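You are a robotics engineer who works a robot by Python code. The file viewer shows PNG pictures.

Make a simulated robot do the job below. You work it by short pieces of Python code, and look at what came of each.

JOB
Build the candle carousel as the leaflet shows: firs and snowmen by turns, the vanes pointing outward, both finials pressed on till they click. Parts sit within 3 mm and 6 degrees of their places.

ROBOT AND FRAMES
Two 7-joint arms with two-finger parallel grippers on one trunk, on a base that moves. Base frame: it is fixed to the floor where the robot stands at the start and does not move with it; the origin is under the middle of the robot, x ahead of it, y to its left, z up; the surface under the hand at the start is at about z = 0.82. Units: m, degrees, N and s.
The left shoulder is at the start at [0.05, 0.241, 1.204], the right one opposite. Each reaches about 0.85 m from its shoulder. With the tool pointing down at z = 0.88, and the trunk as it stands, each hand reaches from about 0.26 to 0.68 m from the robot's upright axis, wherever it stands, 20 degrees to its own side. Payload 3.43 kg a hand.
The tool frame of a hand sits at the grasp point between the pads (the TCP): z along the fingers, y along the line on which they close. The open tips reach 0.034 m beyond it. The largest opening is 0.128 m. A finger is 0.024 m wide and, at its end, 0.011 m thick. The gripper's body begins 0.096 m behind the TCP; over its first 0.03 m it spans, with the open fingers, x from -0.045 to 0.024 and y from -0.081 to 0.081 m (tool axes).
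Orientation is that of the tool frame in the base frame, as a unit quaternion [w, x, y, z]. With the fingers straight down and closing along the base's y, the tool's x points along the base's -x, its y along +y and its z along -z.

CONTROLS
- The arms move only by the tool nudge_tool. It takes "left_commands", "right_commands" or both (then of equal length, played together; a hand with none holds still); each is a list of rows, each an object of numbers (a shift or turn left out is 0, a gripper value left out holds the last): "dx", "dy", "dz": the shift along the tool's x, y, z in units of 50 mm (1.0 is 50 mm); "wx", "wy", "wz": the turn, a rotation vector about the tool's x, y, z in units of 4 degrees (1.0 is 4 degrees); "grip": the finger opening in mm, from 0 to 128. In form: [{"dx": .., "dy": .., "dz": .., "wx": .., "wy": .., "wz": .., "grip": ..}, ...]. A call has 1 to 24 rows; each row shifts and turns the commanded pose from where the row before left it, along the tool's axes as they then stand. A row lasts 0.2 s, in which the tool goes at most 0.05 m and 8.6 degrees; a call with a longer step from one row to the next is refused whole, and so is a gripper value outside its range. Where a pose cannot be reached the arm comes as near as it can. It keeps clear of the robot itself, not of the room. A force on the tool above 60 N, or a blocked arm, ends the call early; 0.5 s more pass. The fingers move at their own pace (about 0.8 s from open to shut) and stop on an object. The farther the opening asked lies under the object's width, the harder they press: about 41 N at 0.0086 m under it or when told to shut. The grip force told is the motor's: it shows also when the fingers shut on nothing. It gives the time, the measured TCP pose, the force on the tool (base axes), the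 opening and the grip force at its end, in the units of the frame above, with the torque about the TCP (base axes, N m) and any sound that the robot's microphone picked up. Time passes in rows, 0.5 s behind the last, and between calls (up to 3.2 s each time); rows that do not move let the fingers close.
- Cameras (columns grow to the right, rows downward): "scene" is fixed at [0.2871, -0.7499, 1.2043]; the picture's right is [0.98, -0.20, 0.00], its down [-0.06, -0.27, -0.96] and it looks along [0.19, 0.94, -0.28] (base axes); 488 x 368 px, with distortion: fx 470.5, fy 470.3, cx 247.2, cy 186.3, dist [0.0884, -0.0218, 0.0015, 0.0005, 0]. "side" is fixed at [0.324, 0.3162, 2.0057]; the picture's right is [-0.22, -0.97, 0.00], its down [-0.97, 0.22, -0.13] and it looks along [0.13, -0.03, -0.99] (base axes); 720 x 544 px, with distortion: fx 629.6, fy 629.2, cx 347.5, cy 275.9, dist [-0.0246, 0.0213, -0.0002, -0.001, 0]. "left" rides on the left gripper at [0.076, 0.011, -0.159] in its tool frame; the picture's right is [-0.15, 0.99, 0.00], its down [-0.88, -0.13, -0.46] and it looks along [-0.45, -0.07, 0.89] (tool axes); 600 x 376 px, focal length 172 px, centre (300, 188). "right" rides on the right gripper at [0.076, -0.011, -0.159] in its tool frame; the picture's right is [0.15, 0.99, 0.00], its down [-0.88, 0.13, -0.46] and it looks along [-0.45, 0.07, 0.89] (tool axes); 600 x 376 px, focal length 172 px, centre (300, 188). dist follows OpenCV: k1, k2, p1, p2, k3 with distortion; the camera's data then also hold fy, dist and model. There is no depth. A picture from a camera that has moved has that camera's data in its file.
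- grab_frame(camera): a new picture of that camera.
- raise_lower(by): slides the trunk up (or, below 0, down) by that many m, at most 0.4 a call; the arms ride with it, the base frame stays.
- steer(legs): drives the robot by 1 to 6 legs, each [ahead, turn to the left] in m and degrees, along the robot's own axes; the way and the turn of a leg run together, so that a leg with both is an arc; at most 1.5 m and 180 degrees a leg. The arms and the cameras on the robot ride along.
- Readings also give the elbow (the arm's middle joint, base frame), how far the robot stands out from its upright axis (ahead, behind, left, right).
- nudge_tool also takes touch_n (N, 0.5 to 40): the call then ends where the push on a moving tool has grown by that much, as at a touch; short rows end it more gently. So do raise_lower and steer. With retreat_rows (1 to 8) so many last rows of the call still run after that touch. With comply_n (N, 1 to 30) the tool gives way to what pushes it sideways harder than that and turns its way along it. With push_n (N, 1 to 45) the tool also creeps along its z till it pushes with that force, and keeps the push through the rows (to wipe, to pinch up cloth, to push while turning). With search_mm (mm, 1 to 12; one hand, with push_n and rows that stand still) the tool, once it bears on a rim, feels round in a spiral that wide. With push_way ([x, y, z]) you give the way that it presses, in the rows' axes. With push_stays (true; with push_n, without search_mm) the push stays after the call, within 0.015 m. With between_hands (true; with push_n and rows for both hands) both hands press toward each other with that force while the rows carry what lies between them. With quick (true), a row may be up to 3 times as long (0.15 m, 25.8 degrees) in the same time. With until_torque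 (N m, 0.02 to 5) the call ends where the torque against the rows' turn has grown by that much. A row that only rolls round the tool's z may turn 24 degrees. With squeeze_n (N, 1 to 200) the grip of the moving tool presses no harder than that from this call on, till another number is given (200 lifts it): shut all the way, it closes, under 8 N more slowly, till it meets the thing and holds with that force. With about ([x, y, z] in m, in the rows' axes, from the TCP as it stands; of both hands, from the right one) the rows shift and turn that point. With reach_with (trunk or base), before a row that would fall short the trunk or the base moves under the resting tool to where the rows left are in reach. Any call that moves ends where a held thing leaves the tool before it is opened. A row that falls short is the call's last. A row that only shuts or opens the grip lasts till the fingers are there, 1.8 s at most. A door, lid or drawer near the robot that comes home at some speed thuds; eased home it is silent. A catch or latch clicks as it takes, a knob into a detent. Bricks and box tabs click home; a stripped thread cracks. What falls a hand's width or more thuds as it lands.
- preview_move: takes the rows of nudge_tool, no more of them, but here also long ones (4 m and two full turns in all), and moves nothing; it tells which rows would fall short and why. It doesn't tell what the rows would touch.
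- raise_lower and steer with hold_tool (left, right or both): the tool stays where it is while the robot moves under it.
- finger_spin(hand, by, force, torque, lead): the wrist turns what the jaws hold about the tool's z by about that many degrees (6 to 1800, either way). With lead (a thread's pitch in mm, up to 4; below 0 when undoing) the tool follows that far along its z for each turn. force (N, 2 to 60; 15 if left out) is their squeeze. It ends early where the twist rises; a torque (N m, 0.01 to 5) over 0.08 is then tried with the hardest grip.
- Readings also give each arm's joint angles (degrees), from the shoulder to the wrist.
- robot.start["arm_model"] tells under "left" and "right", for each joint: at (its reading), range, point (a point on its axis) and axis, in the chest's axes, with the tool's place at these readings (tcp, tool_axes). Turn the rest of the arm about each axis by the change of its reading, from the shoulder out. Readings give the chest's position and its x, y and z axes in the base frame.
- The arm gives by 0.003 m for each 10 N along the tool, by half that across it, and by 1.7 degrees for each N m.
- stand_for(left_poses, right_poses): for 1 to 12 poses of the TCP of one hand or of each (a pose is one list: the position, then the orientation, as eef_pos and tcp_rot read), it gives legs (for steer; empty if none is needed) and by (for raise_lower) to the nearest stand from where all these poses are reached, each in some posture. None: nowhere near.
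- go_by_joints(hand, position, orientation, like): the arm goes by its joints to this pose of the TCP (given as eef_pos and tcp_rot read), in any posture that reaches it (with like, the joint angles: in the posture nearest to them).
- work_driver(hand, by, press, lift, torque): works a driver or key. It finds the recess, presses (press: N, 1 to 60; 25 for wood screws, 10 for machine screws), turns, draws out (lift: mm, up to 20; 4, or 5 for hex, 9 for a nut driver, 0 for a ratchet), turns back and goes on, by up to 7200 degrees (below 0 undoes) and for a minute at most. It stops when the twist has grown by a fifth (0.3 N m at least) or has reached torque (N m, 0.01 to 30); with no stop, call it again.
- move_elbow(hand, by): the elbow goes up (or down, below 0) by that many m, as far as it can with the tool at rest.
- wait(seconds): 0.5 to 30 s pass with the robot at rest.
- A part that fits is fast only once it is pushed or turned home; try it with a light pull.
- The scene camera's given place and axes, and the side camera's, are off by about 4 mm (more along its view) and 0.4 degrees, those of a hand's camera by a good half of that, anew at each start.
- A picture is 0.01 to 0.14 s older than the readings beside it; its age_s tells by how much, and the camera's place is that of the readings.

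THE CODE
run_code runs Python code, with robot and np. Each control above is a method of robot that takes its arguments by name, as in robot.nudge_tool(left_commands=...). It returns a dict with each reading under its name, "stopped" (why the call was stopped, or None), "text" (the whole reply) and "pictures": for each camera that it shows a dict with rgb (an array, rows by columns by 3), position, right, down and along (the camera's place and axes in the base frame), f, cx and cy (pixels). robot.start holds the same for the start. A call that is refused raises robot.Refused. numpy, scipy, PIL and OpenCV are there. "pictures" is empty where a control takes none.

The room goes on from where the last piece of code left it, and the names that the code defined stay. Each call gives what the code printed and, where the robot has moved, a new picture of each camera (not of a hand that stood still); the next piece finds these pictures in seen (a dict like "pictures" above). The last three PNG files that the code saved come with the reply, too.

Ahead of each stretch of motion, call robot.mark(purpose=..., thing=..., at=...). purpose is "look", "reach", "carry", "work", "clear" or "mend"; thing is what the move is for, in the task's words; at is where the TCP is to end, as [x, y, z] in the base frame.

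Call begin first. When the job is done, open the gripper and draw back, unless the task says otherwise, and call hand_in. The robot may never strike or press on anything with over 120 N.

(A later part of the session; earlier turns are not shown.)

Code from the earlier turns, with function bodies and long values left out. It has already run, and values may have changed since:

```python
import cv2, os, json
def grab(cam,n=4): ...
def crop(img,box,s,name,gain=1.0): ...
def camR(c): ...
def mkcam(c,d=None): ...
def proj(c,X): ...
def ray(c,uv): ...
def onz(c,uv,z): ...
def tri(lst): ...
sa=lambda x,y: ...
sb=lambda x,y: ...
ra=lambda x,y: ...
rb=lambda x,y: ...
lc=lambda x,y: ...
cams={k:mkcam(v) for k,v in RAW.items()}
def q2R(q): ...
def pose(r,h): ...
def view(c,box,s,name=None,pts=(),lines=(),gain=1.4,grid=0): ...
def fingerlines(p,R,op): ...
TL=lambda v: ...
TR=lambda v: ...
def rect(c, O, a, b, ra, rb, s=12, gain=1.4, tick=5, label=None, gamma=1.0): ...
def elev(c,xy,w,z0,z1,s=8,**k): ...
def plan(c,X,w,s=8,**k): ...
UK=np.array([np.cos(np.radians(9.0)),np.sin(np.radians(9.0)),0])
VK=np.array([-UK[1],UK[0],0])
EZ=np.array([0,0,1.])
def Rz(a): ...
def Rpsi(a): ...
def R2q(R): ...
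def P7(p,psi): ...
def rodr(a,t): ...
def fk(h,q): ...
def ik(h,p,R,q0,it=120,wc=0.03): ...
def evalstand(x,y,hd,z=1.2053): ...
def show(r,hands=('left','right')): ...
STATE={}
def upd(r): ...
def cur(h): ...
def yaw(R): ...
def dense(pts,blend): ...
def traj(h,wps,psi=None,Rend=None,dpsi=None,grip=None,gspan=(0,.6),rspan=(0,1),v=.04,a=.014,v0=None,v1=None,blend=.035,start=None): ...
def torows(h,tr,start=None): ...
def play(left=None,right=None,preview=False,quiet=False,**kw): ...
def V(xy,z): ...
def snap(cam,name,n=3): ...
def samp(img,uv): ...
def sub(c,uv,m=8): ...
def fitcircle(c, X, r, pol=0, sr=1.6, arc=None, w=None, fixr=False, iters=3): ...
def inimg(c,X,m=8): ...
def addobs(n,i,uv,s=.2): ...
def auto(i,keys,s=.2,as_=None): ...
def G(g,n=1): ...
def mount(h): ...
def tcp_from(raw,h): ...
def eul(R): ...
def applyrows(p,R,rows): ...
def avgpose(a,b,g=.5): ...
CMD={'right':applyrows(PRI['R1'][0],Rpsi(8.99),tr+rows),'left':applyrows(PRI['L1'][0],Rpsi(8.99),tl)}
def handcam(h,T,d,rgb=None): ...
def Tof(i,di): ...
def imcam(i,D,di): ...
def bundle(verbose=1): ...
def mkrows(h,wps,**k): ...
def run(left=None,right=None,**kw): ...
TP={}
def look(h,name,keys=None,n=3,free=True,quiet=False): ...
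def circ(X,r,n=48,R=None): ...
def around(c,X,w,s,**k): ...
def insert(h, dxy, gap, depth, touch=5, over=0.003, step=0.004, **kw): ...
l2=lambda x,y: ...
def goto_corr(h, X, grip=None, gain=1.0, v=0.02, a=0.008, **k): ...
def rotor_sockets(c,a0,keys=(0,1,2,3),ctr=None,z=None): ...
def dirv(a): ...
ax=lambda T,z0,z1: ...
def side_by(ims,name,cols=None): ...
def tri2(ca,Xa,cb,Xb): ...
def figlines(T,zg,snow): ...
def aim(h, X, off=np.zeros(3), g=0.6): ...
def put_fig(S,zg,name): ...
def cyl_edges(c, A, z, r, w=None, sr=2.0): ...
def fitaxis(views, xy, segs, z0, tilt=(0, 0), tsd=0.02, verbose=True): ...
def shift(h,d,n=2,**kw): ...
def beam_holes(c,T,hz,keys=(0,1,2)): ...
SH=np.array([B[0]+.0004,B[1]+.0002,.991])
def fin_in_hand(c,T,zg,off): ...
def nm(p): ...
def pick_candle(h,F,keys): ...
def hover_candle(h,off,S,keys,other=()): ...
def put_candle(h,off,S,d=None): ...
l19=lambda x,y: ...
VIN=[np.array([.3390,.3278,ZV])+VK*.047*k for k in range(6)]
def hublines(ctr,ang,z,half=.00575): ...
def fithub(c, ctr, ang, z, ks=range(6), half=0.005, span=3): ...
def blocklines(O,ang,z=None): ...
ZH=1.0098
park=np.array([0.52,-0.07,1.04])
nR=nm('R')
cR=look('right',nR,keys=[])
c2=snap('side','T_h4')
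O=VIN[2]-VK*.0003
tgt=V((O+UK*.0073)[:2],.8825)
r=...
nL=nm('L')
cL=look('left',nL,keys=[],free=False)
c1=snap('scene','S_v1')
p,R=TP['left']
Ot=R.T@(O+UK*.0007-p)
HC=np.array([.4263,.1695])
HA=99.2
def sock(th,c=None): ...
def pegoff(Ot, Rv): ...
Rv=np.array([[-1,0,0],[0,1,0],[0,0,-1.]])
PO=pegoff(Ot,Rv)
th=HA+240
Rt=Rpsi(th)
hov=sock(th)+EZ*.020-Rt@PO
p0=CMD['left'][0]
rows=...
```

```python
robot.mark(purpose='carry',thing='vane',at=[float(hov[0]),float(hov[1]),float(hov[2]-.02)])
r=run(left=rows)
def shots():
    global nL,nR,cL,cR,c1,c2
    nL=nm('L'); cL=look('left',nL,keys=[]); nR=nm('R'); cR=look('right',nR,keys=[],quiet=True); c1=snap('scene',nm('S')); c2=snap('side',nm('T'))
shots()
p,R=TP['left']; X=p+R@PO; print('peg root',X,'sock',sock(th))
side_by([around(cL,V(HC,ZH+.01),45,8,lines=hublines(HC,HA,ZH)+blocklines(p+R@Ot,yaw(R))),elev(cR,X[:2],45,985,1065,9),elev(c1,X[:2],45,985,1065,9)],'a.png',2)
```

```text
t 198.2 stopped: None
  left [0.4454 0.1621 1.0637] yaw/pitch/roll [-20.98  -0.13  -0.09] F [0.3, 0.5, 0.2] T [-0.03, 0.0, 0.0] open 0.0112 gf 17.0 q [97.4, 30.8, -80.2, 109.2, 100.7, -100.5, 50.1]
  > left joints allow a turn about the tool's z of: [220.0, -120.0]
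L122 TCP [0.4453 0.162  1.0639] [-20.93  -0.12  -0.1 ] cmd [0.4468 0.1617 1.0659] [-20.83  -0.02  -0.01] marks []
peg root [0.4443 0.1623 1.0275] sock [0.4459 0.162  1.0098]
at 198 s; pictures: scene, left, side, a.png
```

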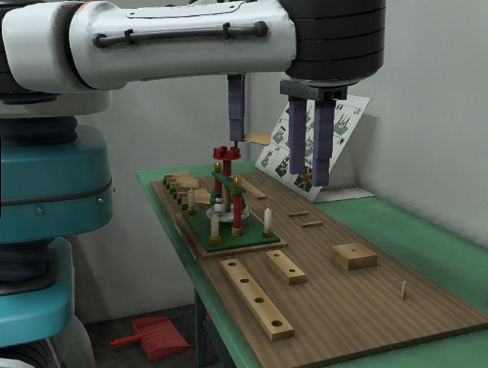

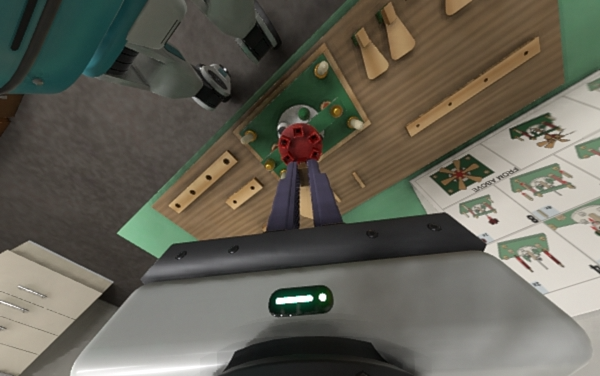

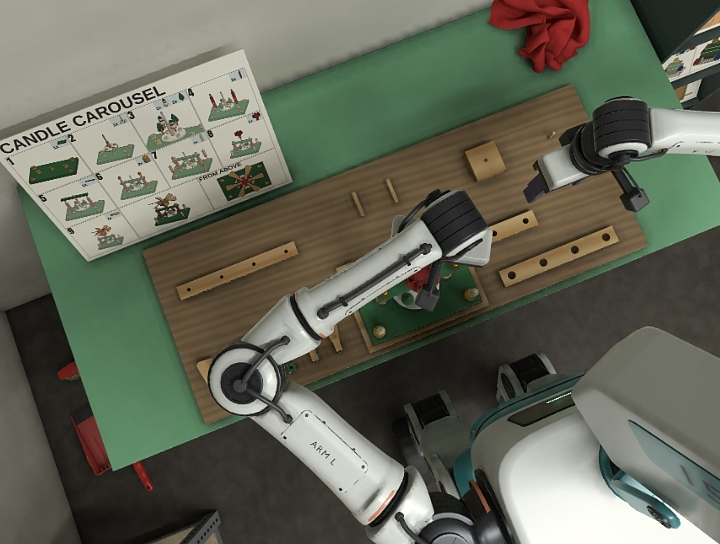

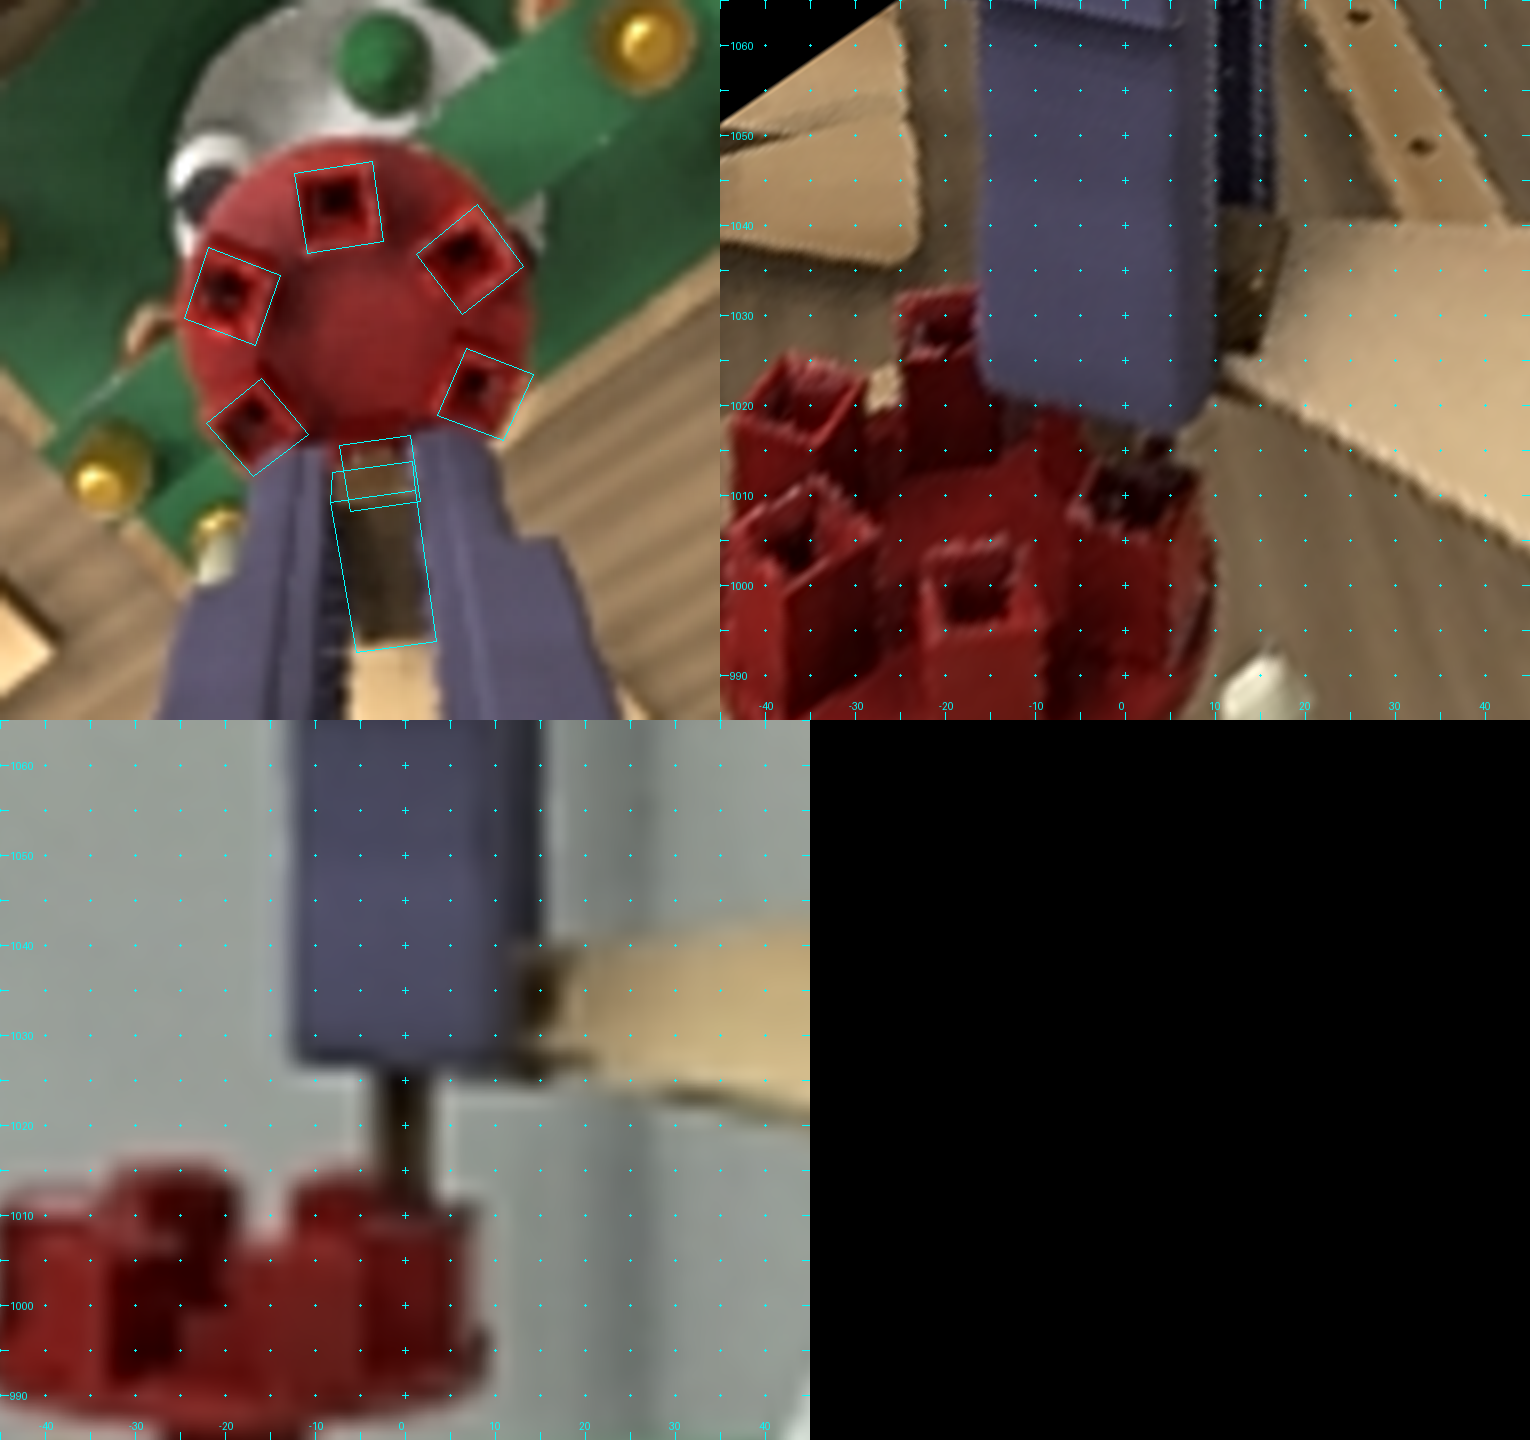

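```python
for c,ks in ((cL,[0,1,2,3,5]),(cR,[1,2,3])): print(fithub(c,HC,HA,ZH,ks=ks))
for z in (1.014,1.017,1.020,1.022):
    e=cyl_edges(c1,X[:2],z,.003,[-.3,-.4,-.3],sr=1.4); print(z,None if e is None else (e[0],round(e[1]*1e3,2),round(e[2]*1e3,2)))
def peglines(P,ang,L=.015,h=.0025):
    a=dirv(ang); b=dirv(ang+90); Q=[P+h*(i*a+j*b) for i,j in((1,1),(1,-1),(-1,-1),(-1,1),(1,1))]
    return [(np.array([q-EZ*L for q in Q]),(255,255,0))]+[(np.array([q,q-EZ*L]),(255,255,0)) for q in Q[:4]]
side_by([around(cR,V(X[:2],ZH),18,20,gain=2.6),around(cR,V(X[:2],ZH),18,20,lines=hublines(HC,HA,ZH)+peglines(X,yaw(R)),gain=2.6),
 around(cL,V(X[:2],ZH),15,24,gain=2.6),around(cL,V(X[:2],ZH),15,24,lines=hublines(HC,HA,ZH)+peglines(X,yaw(R)),gain=2.6)],'a.png',2)
elev(c1,X[:2],20,995,1035,20).save('b.png')
```

```text
(array([0.4256, 0.1685]), np.float64(98.75249791871971), np.float64(0.6956067085266113))
(array([0.4253, 0.1694]), np.float64(99.17844315447326), np.float64(0.6795268058776855))
1.014 (array([ 0.9856, -0.1691,  0.    ]), np.float64(0.24), np.float64(3.0))
1.017 (array([ 0.9856, -0.1691,  0.    ]), np.float64(-0.11), np.float64(3.26))
1.02 (array([ 0.9856, -0.1691,  0.    ]), np.float64(-0.14), np.float64(3.34))
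1.022 (array([ 0.9856, -0.1691,  0.    ]), np.float64(-0.13), np.float64(3.33))
at 198 s; pictures: a.png, b.png
```

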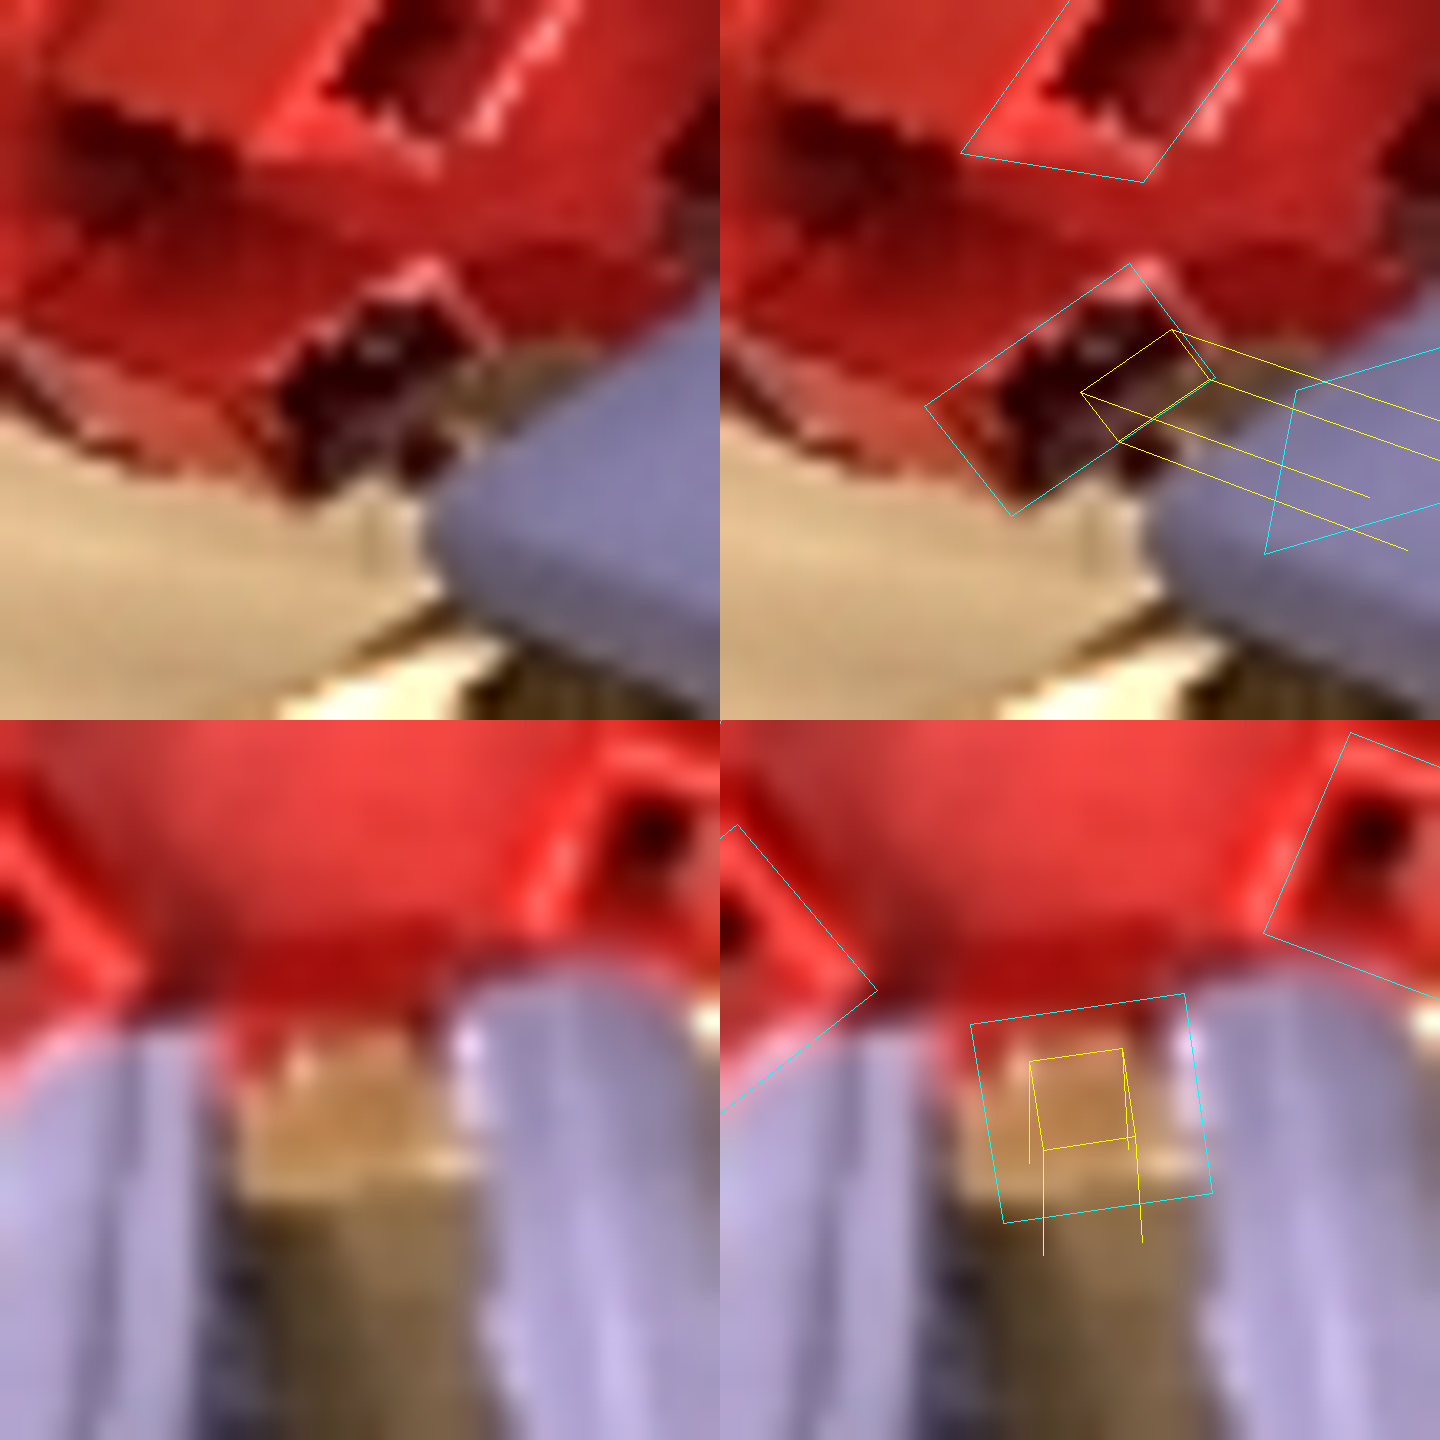

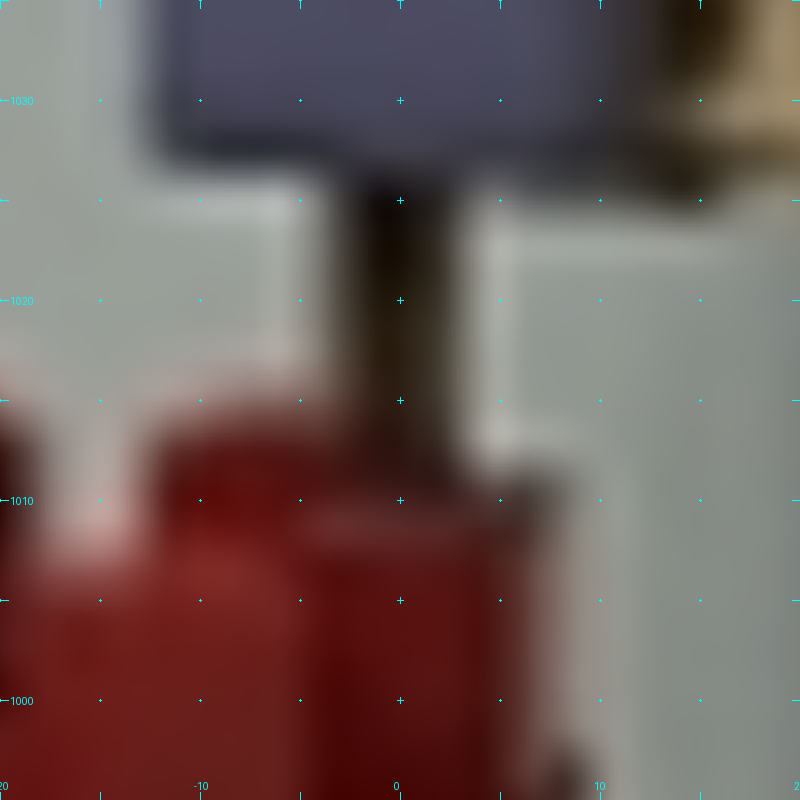

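```python
r=insert('left',[.0008,-.0009],.003,.0147,touch=3,over=.003,step=.003)
def shots(free=True):
    global nL,nR,cL,cR,c1,c2
    nL=nm('L'); cL=look('left',nL,keys=[],free=free); nR=nm('R'); cR=look('right',nR,keys=[],quiet=True); c1=snap('scene',nm('S')); c2=snap('side',nm('T'))
shots(False)
p,R=TP['left']; X=p+R@PO; print('peg root',X,'sock',sock(th))
for c,ks in ((cL,[0,1,2]),(cR,[1,2,3])): print(fithub(c,HC,HA,ZH,ks=ks))
side_by([around(cL,V(HC,ZH+.01),45,8,lines=hublines(HC,HA,ZH)+blocklines(p+R@Ot,yaw(R))),elev(cR,X[:2],45,975,1055,9),elev(c1,X[:2],60,945,1045,7)],'a.png',2)
```

```text
t 200.6 stopped: stopped in row 8 (left hand): the force on the tool changed by as much as was asked; the commanded pose now lies on the row's line, as far along as the tool got
  left [0.4465 0.1596 1.0465] yaw/pitch/roll [-20.98  -0.15  -0.2 ] F [0.5, -0.7, 0.6] T [0.0, -0.01, 0.02] open 0.0112 gf 16.9 q [95.6, 30.7, -81.2, 109.8, 98.5, -99.0, 50.2]
  > left joints allow a turn about the tool's z of: [220.0, -120.0]
  > stopped in row 8 (left hand): the force on the tool changed by as much as was asked; the commanded pose now lies on the row's line, as far along as the tool got
  went down 17.4 mm (seat expected at 17.7)
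L126 TCP [0.4467 0.1598 1.0471] [-20.89  -0.16  -0.2 ] cmd [0.4469 0.1605 1.0465] [-20.89  -0.08  -0.09] marks []
peg root [0.4457 0.1601 1.0107] sock [0.4459 0.162  1.0098]
(array([0.4252, 0.168 ]), np.float64(98.23637500633153), np.float64(0.7988252639770508))
(array([0.425 , 0.1689]), np.float64(98.72415724944862), np.float64(0.6972684860229492))
at 201 s; pictures: scene, left, side, a.png
```

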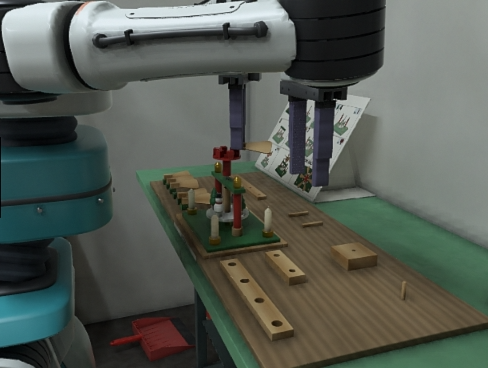

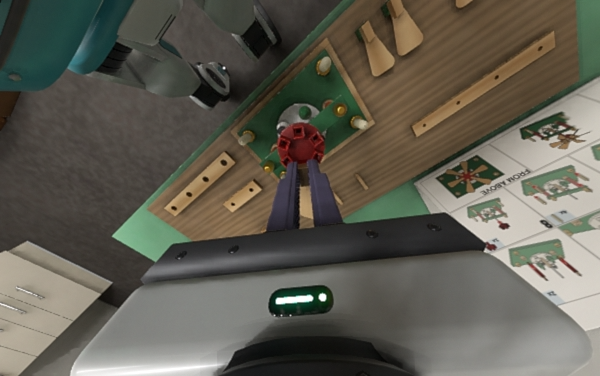

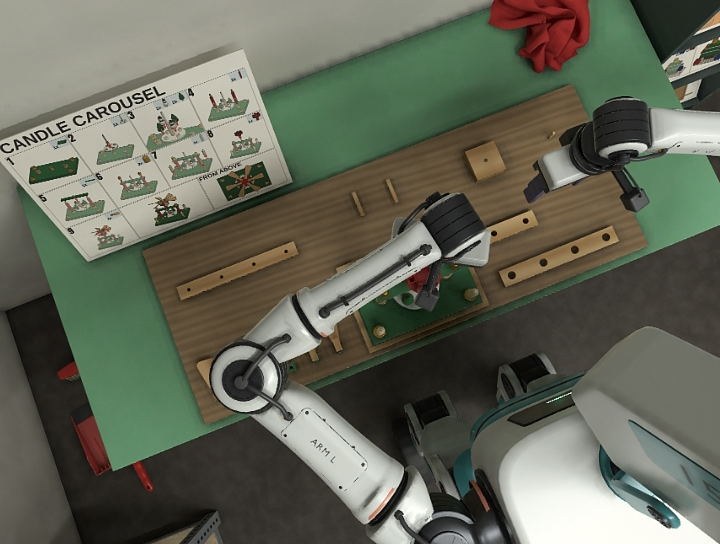

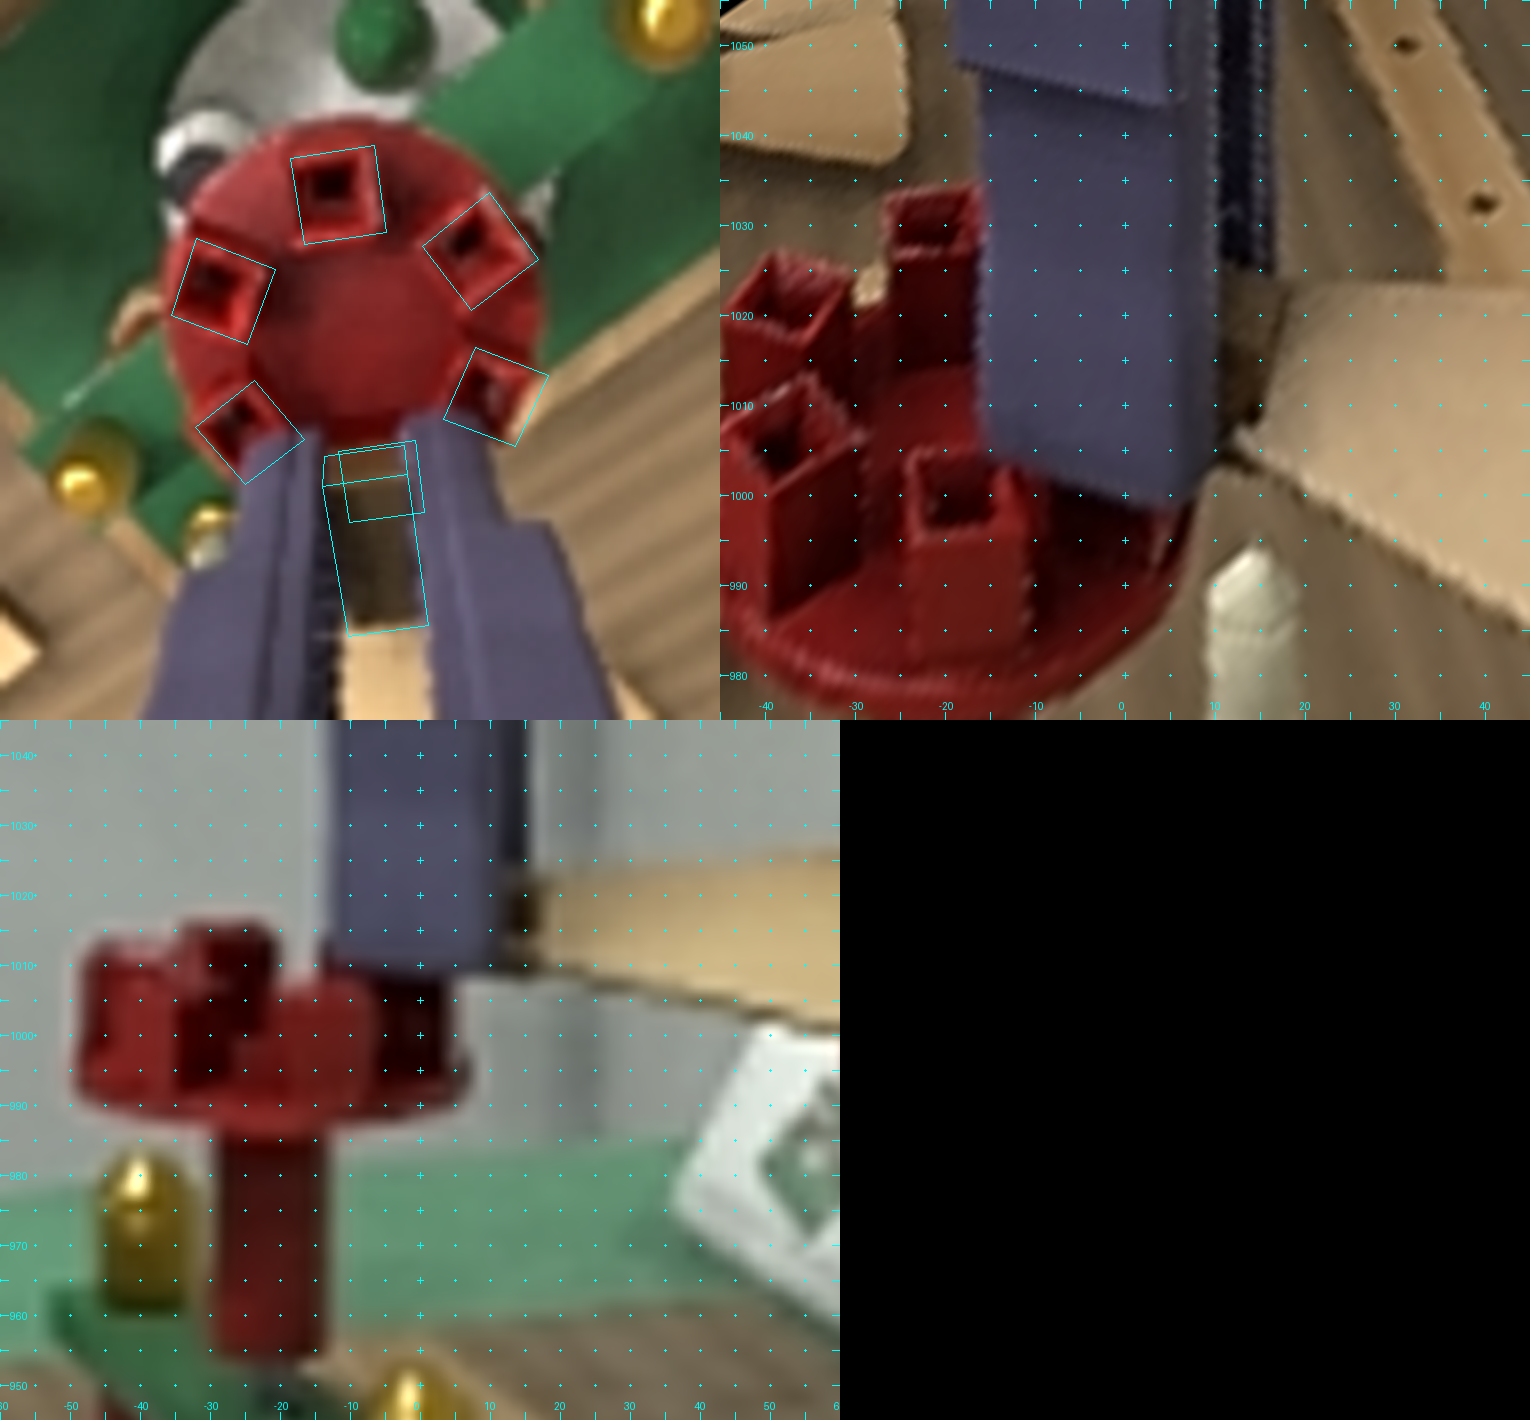

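```python
def fitblock(c,O,ang,span=2.5):
    # top face of the root block: sum of gradient across its inner end and both long edges
    img=np.asarray(c['rgb'],np.float32)
    def sc(d):
        a=dirv(ang); b=dirv(ang+90); Q=O+a*d[0]*1e-3+b*d[1]*1e-3; s=[]
        for P,n in (([Q+b*t for t in np.linspace(-.004,.004,7)],-a),([Q+a*t+b*.006 for t in np.linspace(.002,.014,7)],b),([Q+a*t-b*.006 for t in np.linspace(.002,.014,7)],-b)):
            P=np.array(P); f=lambda X:cv2.remap(img,*[(proj(c,X)-.5).astype(np.float32)[None,:,i] for i in(0,1)],cv2.INTER_CUBIC)[0,:,0]
            s.append((f(P-n*.0007)-f(P+n*.0007)).mean())
        return s
    g=np.arange(-span,span+.01,.1)
    dv=g[np.argmax([sum(sc([0,v])[1:]) for v in g])]; du=g[np.argmax([sc([u,dv])[0] for u in g])]
    return du,dv,np.round(sc([du,dv]))
print('check on vane 3:',fitblock(cams['L43'],VIN[2],9))
O=VIN[1]+UK*.0005
hv=V((O+UK*.0075)[:2],.910)
robot.mark(purpose='clear',thing='vane',at=[.446,.16,1.08])
r=run(left=G(22))
p0=CMD['left'][0]
rows=mkrows('left',[p0+[0,0,.04],np.array([.375,.32,1.045]),hv+[0,0,.04],hv],psi=9,blend=[.015,.05,.02],rspan=(.12,.85))
print(len(rows),robot.preview_move(left_commands=rows)['text'])
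robot.mark(purpose='reach',thing='vane',at=[float(hv[0]),float(hv[1]),.8825])
r=run(left=rows)
shots()
print(fitblock(cL,O,9))
for c,ks in ((c2,[0,1,2,3,5]),(cR,[0,1,2,3,5])): print(fithub(c,HC,HA,ZH,ks=ks))
p,R=TP['left']
side_by([around(cL,O+UK*.025,45,8,lines=blocklines(O,9)+fingerlines(p,R,STATE['left_opening'])),around(cR,V(HC,ZH),60,6,lines=hublines(HC,HA,ZH)),elev(c1,HC,100,930,1050,7)],'a.png',2)
```

```text
check on vane 3: (np.float64(-2.5), np.float64(-0.6999999999999984), array([25., 60., 29.], dtype=float32))
t 201.4 stopped: None
  left [0.4465 0.1595 1.0464] yaw/pitch/roll [-20.98  -0.15  -0.2 ] F [-0.7, -0.6, -0.3] T [-0.03, 0.0, 0.02] open 0.0218 gf 0.1 q [95.6, 30.7, -81.2, 109.8, 98.5, -99.0, 50.3]
  > left joints allow a turn about the tool's z of: [220.0, -120.0]
12 every row is in reach
t 204.4 stopped: None
  left [0.3389 0.3759 0.9114] yaw/pitch/roll [ 9.06 -0.03  0.34] F [0.7, -0.7, 0.4] T [0.0, 0.0, -0.02] open 0.0218 gf 0.0 q [78.9, 80.0, -90.6, 130.8, 80.8, -82.8, 51.5]
  > left joints allow a turn about the tool's z of: [220.0, -120.0]
L130 TCP [0.3389 0.3759 0.9113] [ 9.03 -0.02  0.32] cmd [0.3395 0.3755 0.9102] [ 9.01 -0.    0.05] marks []
(np.float64(-0.9999999999999987), np.float64(-0.39999999999999813), array([18., 54., 34.], dtype=float32))
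(array([0.4283, 0.1679]), np.float64(98.78458398948473), np.float64(0.820256233215332))
(array([0.4278, 0.1691]), np.float64(99.4594564972929), np.float64(0.5949263572692871))
at 204 s; pictures: scene, left, side, a.png
```

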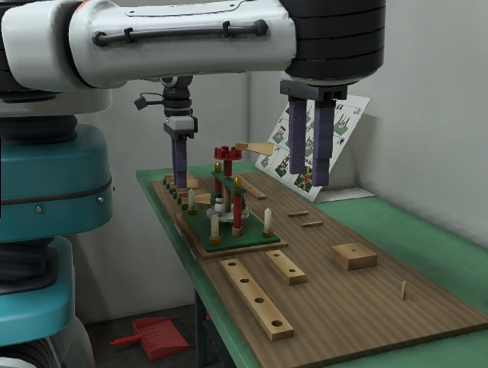

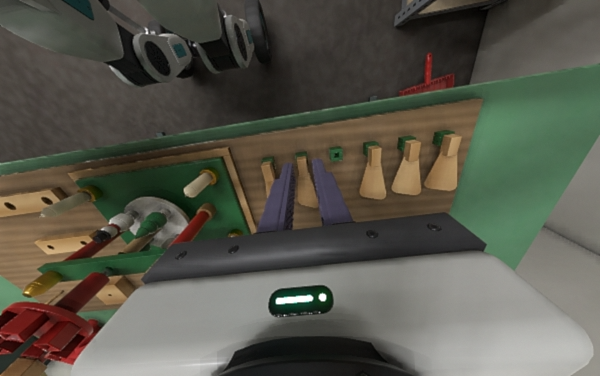

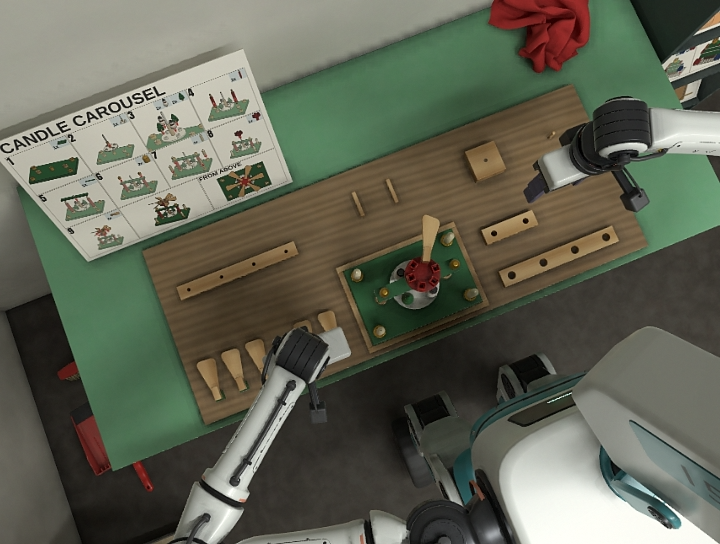

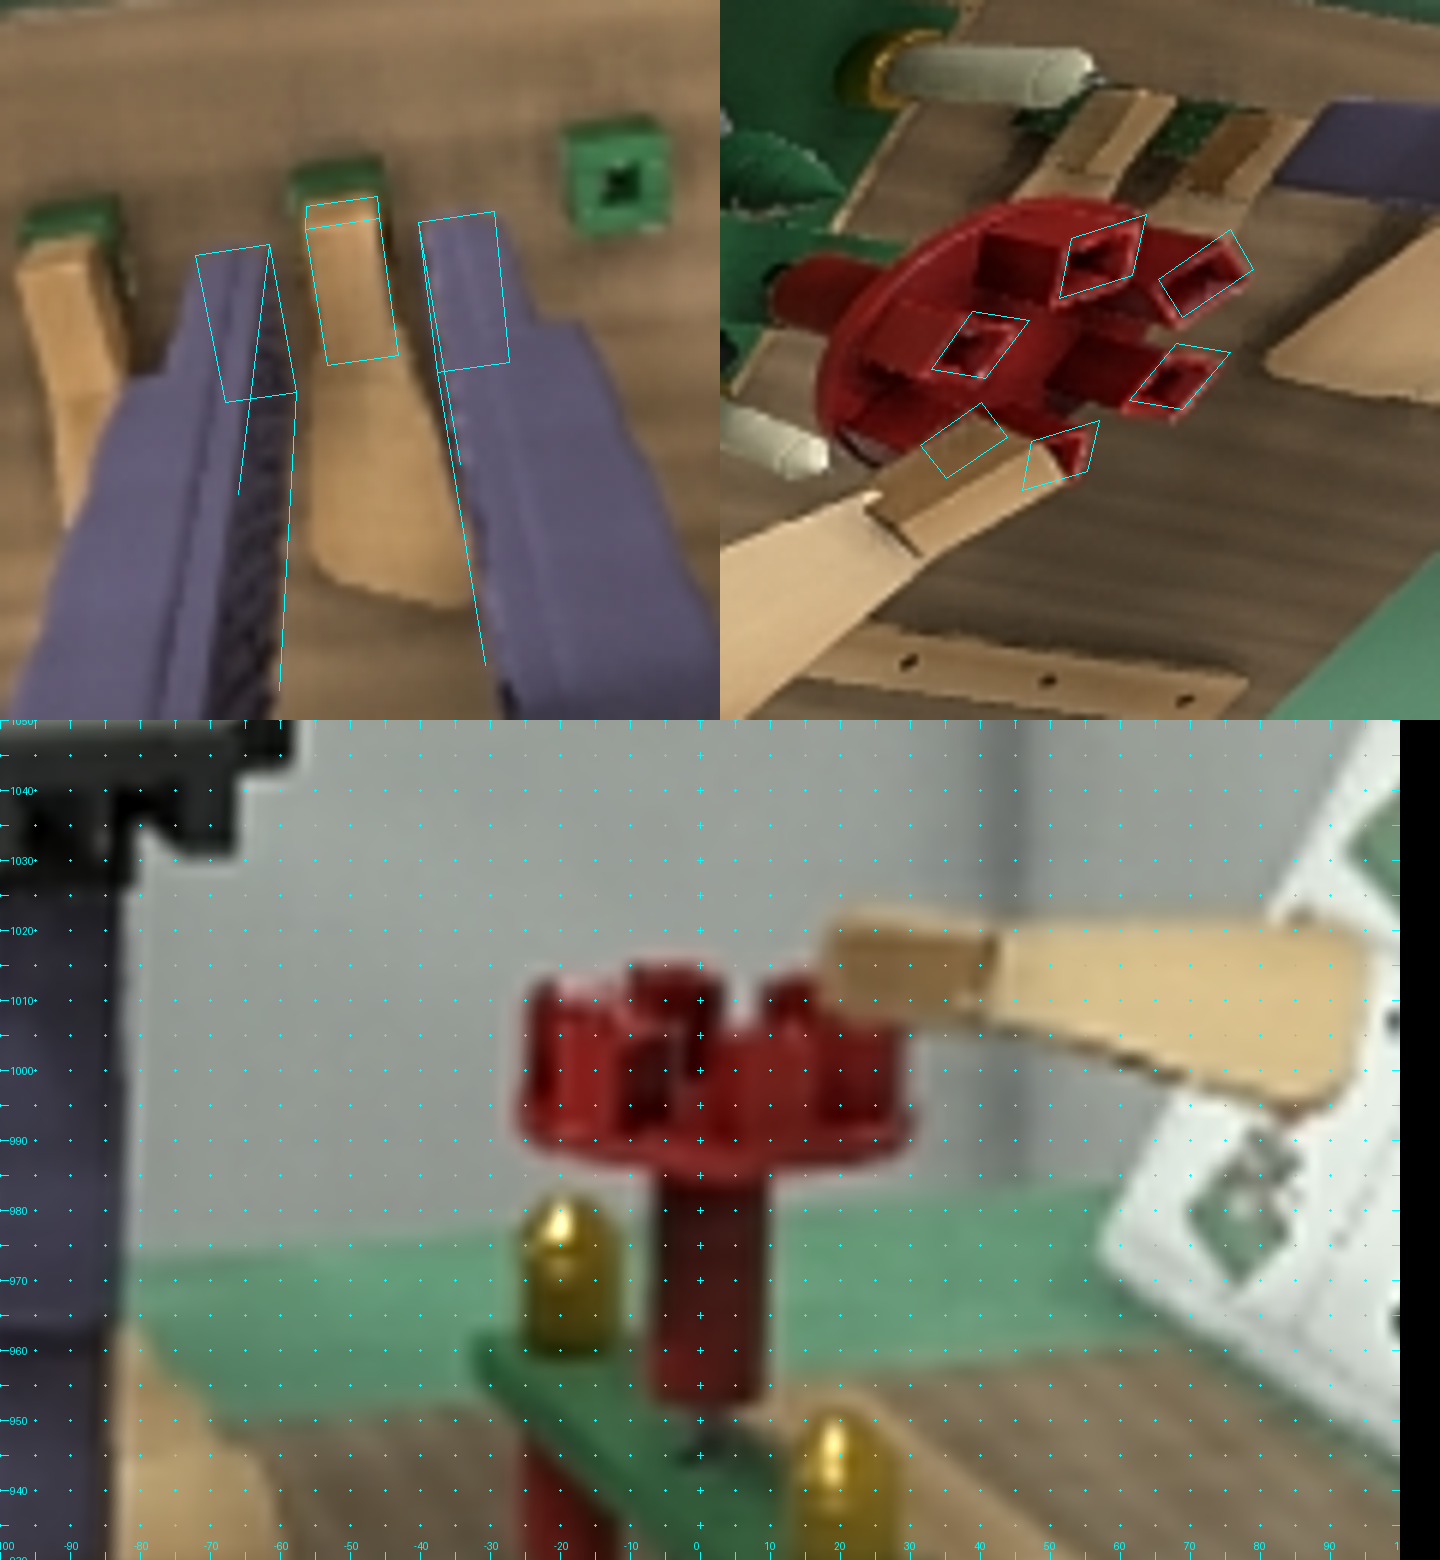

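```python
O=O-VK*.0004-UK*.0002
tgt=V((O+UK*.0073)[:2],.8825); print(tgt,TP['left'][0])
r=run(left=goto_corr('left',tgt,gain=.5),touch_n=6)
if not r['stopped']:
    r=run(left=G(0),squeeze_n=18)
nL=nm('L'); cL=look('left',nL,keys=[],free=False)
p,R=TP['left']
Ot=R.T@(O-p); print(Ot*1e3); Ot[1]=0; PO=pegoff(Ot,Rv)
side_by([around(cL,O+UK*.012,24,15,lines=blocklines(p+R@Ot,9)),around(cams['L121'],VIN[2]+UK*.012,24,15,lines=blocklines(VIN[2]+UK*.0007+VK*.0003,9))],'a.png',2)
HC=np.array([.4279,.1686]); HA=99.1
th=HA+120; Rt=Rpsi(th)
hov=sock(th)+EZ*.022-Rt@PO; print(hov)
p0=CMD['left'][0]
rows=mkrows('left',[p0+[0,0,.06],np.array([.365,.31,1.06]),V(hov[:2]+[-.008,.04],hov[2]+.02),hov+[0,0,.008],hov],Rend=Rt,blend=[.02,.05,.02,.005],rspan=(.14,.92))
print(len(rows),robot.preview_move(left_commands=rows[:24])['text'])
```

```text
[0.3392 0.375  0.8825] [0.3389 0.3759 0.9113]
t 205.9 stopped: None
  left [0.3396 0.3766 0.8813] yaw/pitch/roll [ 9.06 -0.03  0.34] F [-0.1, 0.6, -1.4] T [0.02, 0.03, -0.03] open 0.0218 gf 0.1 q [75.1, 78.8, -92.8, 129.2, 76.4, -78.7, 52.0]
  > left joints allow a turn about the tool's z of: [220.0, -120.0]
t 207.1 stopped: None
  left [0.3404 0.3758 0.882 ] yaw/pitch/roll [8.95 0.   0.  ] F [0.4, -1.4, 2.4] T [-0.08, 0.0, 0.02] open 0.0113 gf 16.2 q [75.1, 78.8, -92.7, 129.2, 76.6, -78.6, 51.8]
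  > left joints allow a turn about the tool's z of: [220.0, -120.0]
L134 TCP [0.3401 0.3754 0.8822] [9.01 0.02 0.1 ] cmd [0.3396 0.3755 0.8817] [ 9.01 -0.01  0.14] marks []
[ 8.242  -0.2354 24.6624]
[0.4099 0.1539 1.0685]
23 every row is in reach
at 207 s; pictures: scene, left, side, a.png
```

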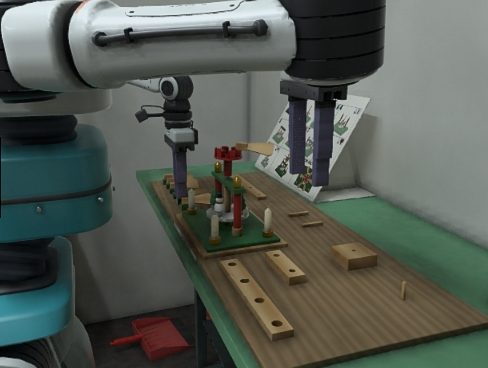

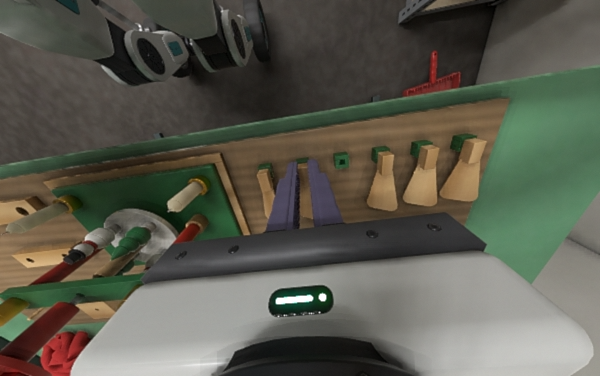

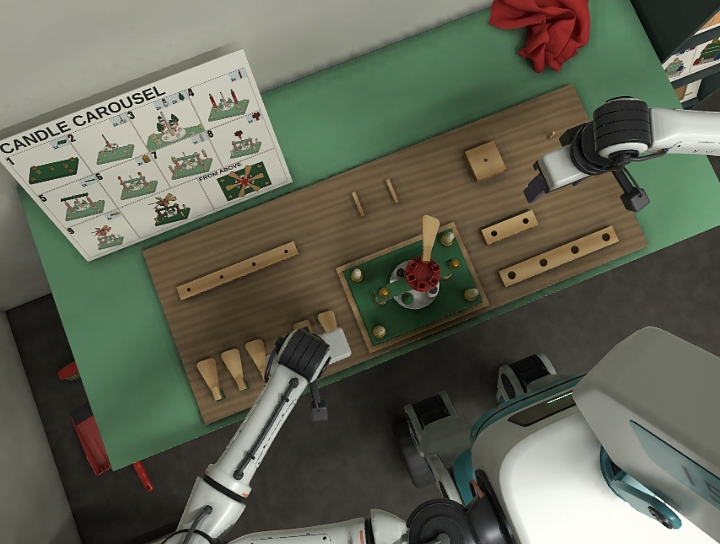

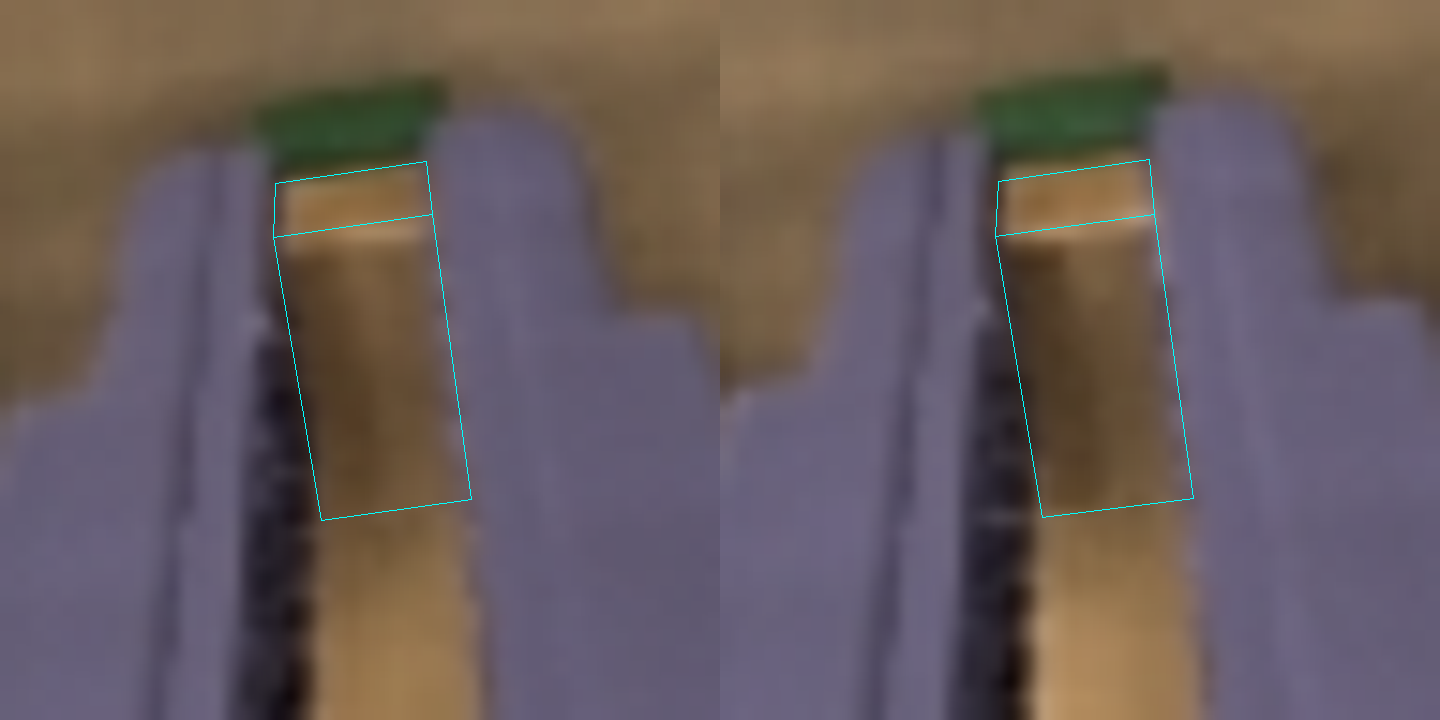

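```python
Ot[0]=.0078; PO=pegoff(Ot,Rv)
robot.mark(purpose='carry',thing='vane',at=[float(hov[0]),float(hov[1]),float(hov[2]-.022)])
r=run(left=rows)
def hovercheck(th,ksL,ksR):
    global X,fl,fr
    shots()
    p,R=TP['left']; X=p+R@PO; ang=np.degrees(np.arctan2(*(R@Rv[:,0])[[1,0]]))
    fl=fithub(cL,HC,HA,ZH,ks=ksL); fr=fithub(cR,HC,HA,ZH,ks=ksR); print('hub L',fl,'R',fr)
    print('peg root',X,'vane ang %.1f'%ang,'cmd',CMD['left'][0]+CMD['left'][1]@PO)
    for n_,f in(('L',fl),('R',fr)): print(' socket-peg by',n_,((sock(th+f[1]-HA,f[0])-X)*1e3).round(1),'ang',round(th+f[1]-HA,1))
    side_by([around(cL,V(HC,ZH+.01),45,8,gain=1.8,lines=hublines(fl[0],fl[1],ZH)+blocklines(p+R@Ot,ang)+peglines(X,ang,.014,.003)),around(cR,V(HC,ZH+.01),55,6.5,gain=1.8,lines=hublines(fr[0],fr[1],ZH)+peglines(X,ang,.014,.003)),elev(c1,X[:2],45,985,1045,9)],'a.png',2)
hovercheck(th,[0,1,3,5],[0,1,3])
```

```text
t 212.2 stopped: None
  left [0.4112 0.1524 1.0682] yaw/pitch/roll [-140.95   -0.29    0.14] F [-0.2, 0.3, -0.1] T [0.01, 0.02, 0.03] open 0.0113 gf 15.6 q [98.5, 31.7, -79.5, 116.1, 103.4, -99.9, -63.6]
  > left joints allow a turn about the tool's z of: [110.0, -270.0]
L135 TCP [0.4114 0.153  1.0679] [-140.95   -0.28    0.09] cmd [0.4101 0.1537 1.0684] [-140.91   -0.04    0.02] marks []
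hub L (array([0.4292, 0.1656]), np.float64(99.23636348319761), np.float64(0.6095147132873535)) R (array([0.4284, 0.1687]), np.float64(97.87395121422801), np.float64(0.3148503303527832))
peg root [0.4127 0.154  1.0313] vane ang -140.9 cmd [0.4118 0.1546 1.0316]
 socket-peg by L [  0.3  -1.6 -21.5] ang 219.2
 socket-peg by R [ -0.8   1.8 -21.5] ang 217.9
at 212 s; pictures: scene, left, side, a.png
```

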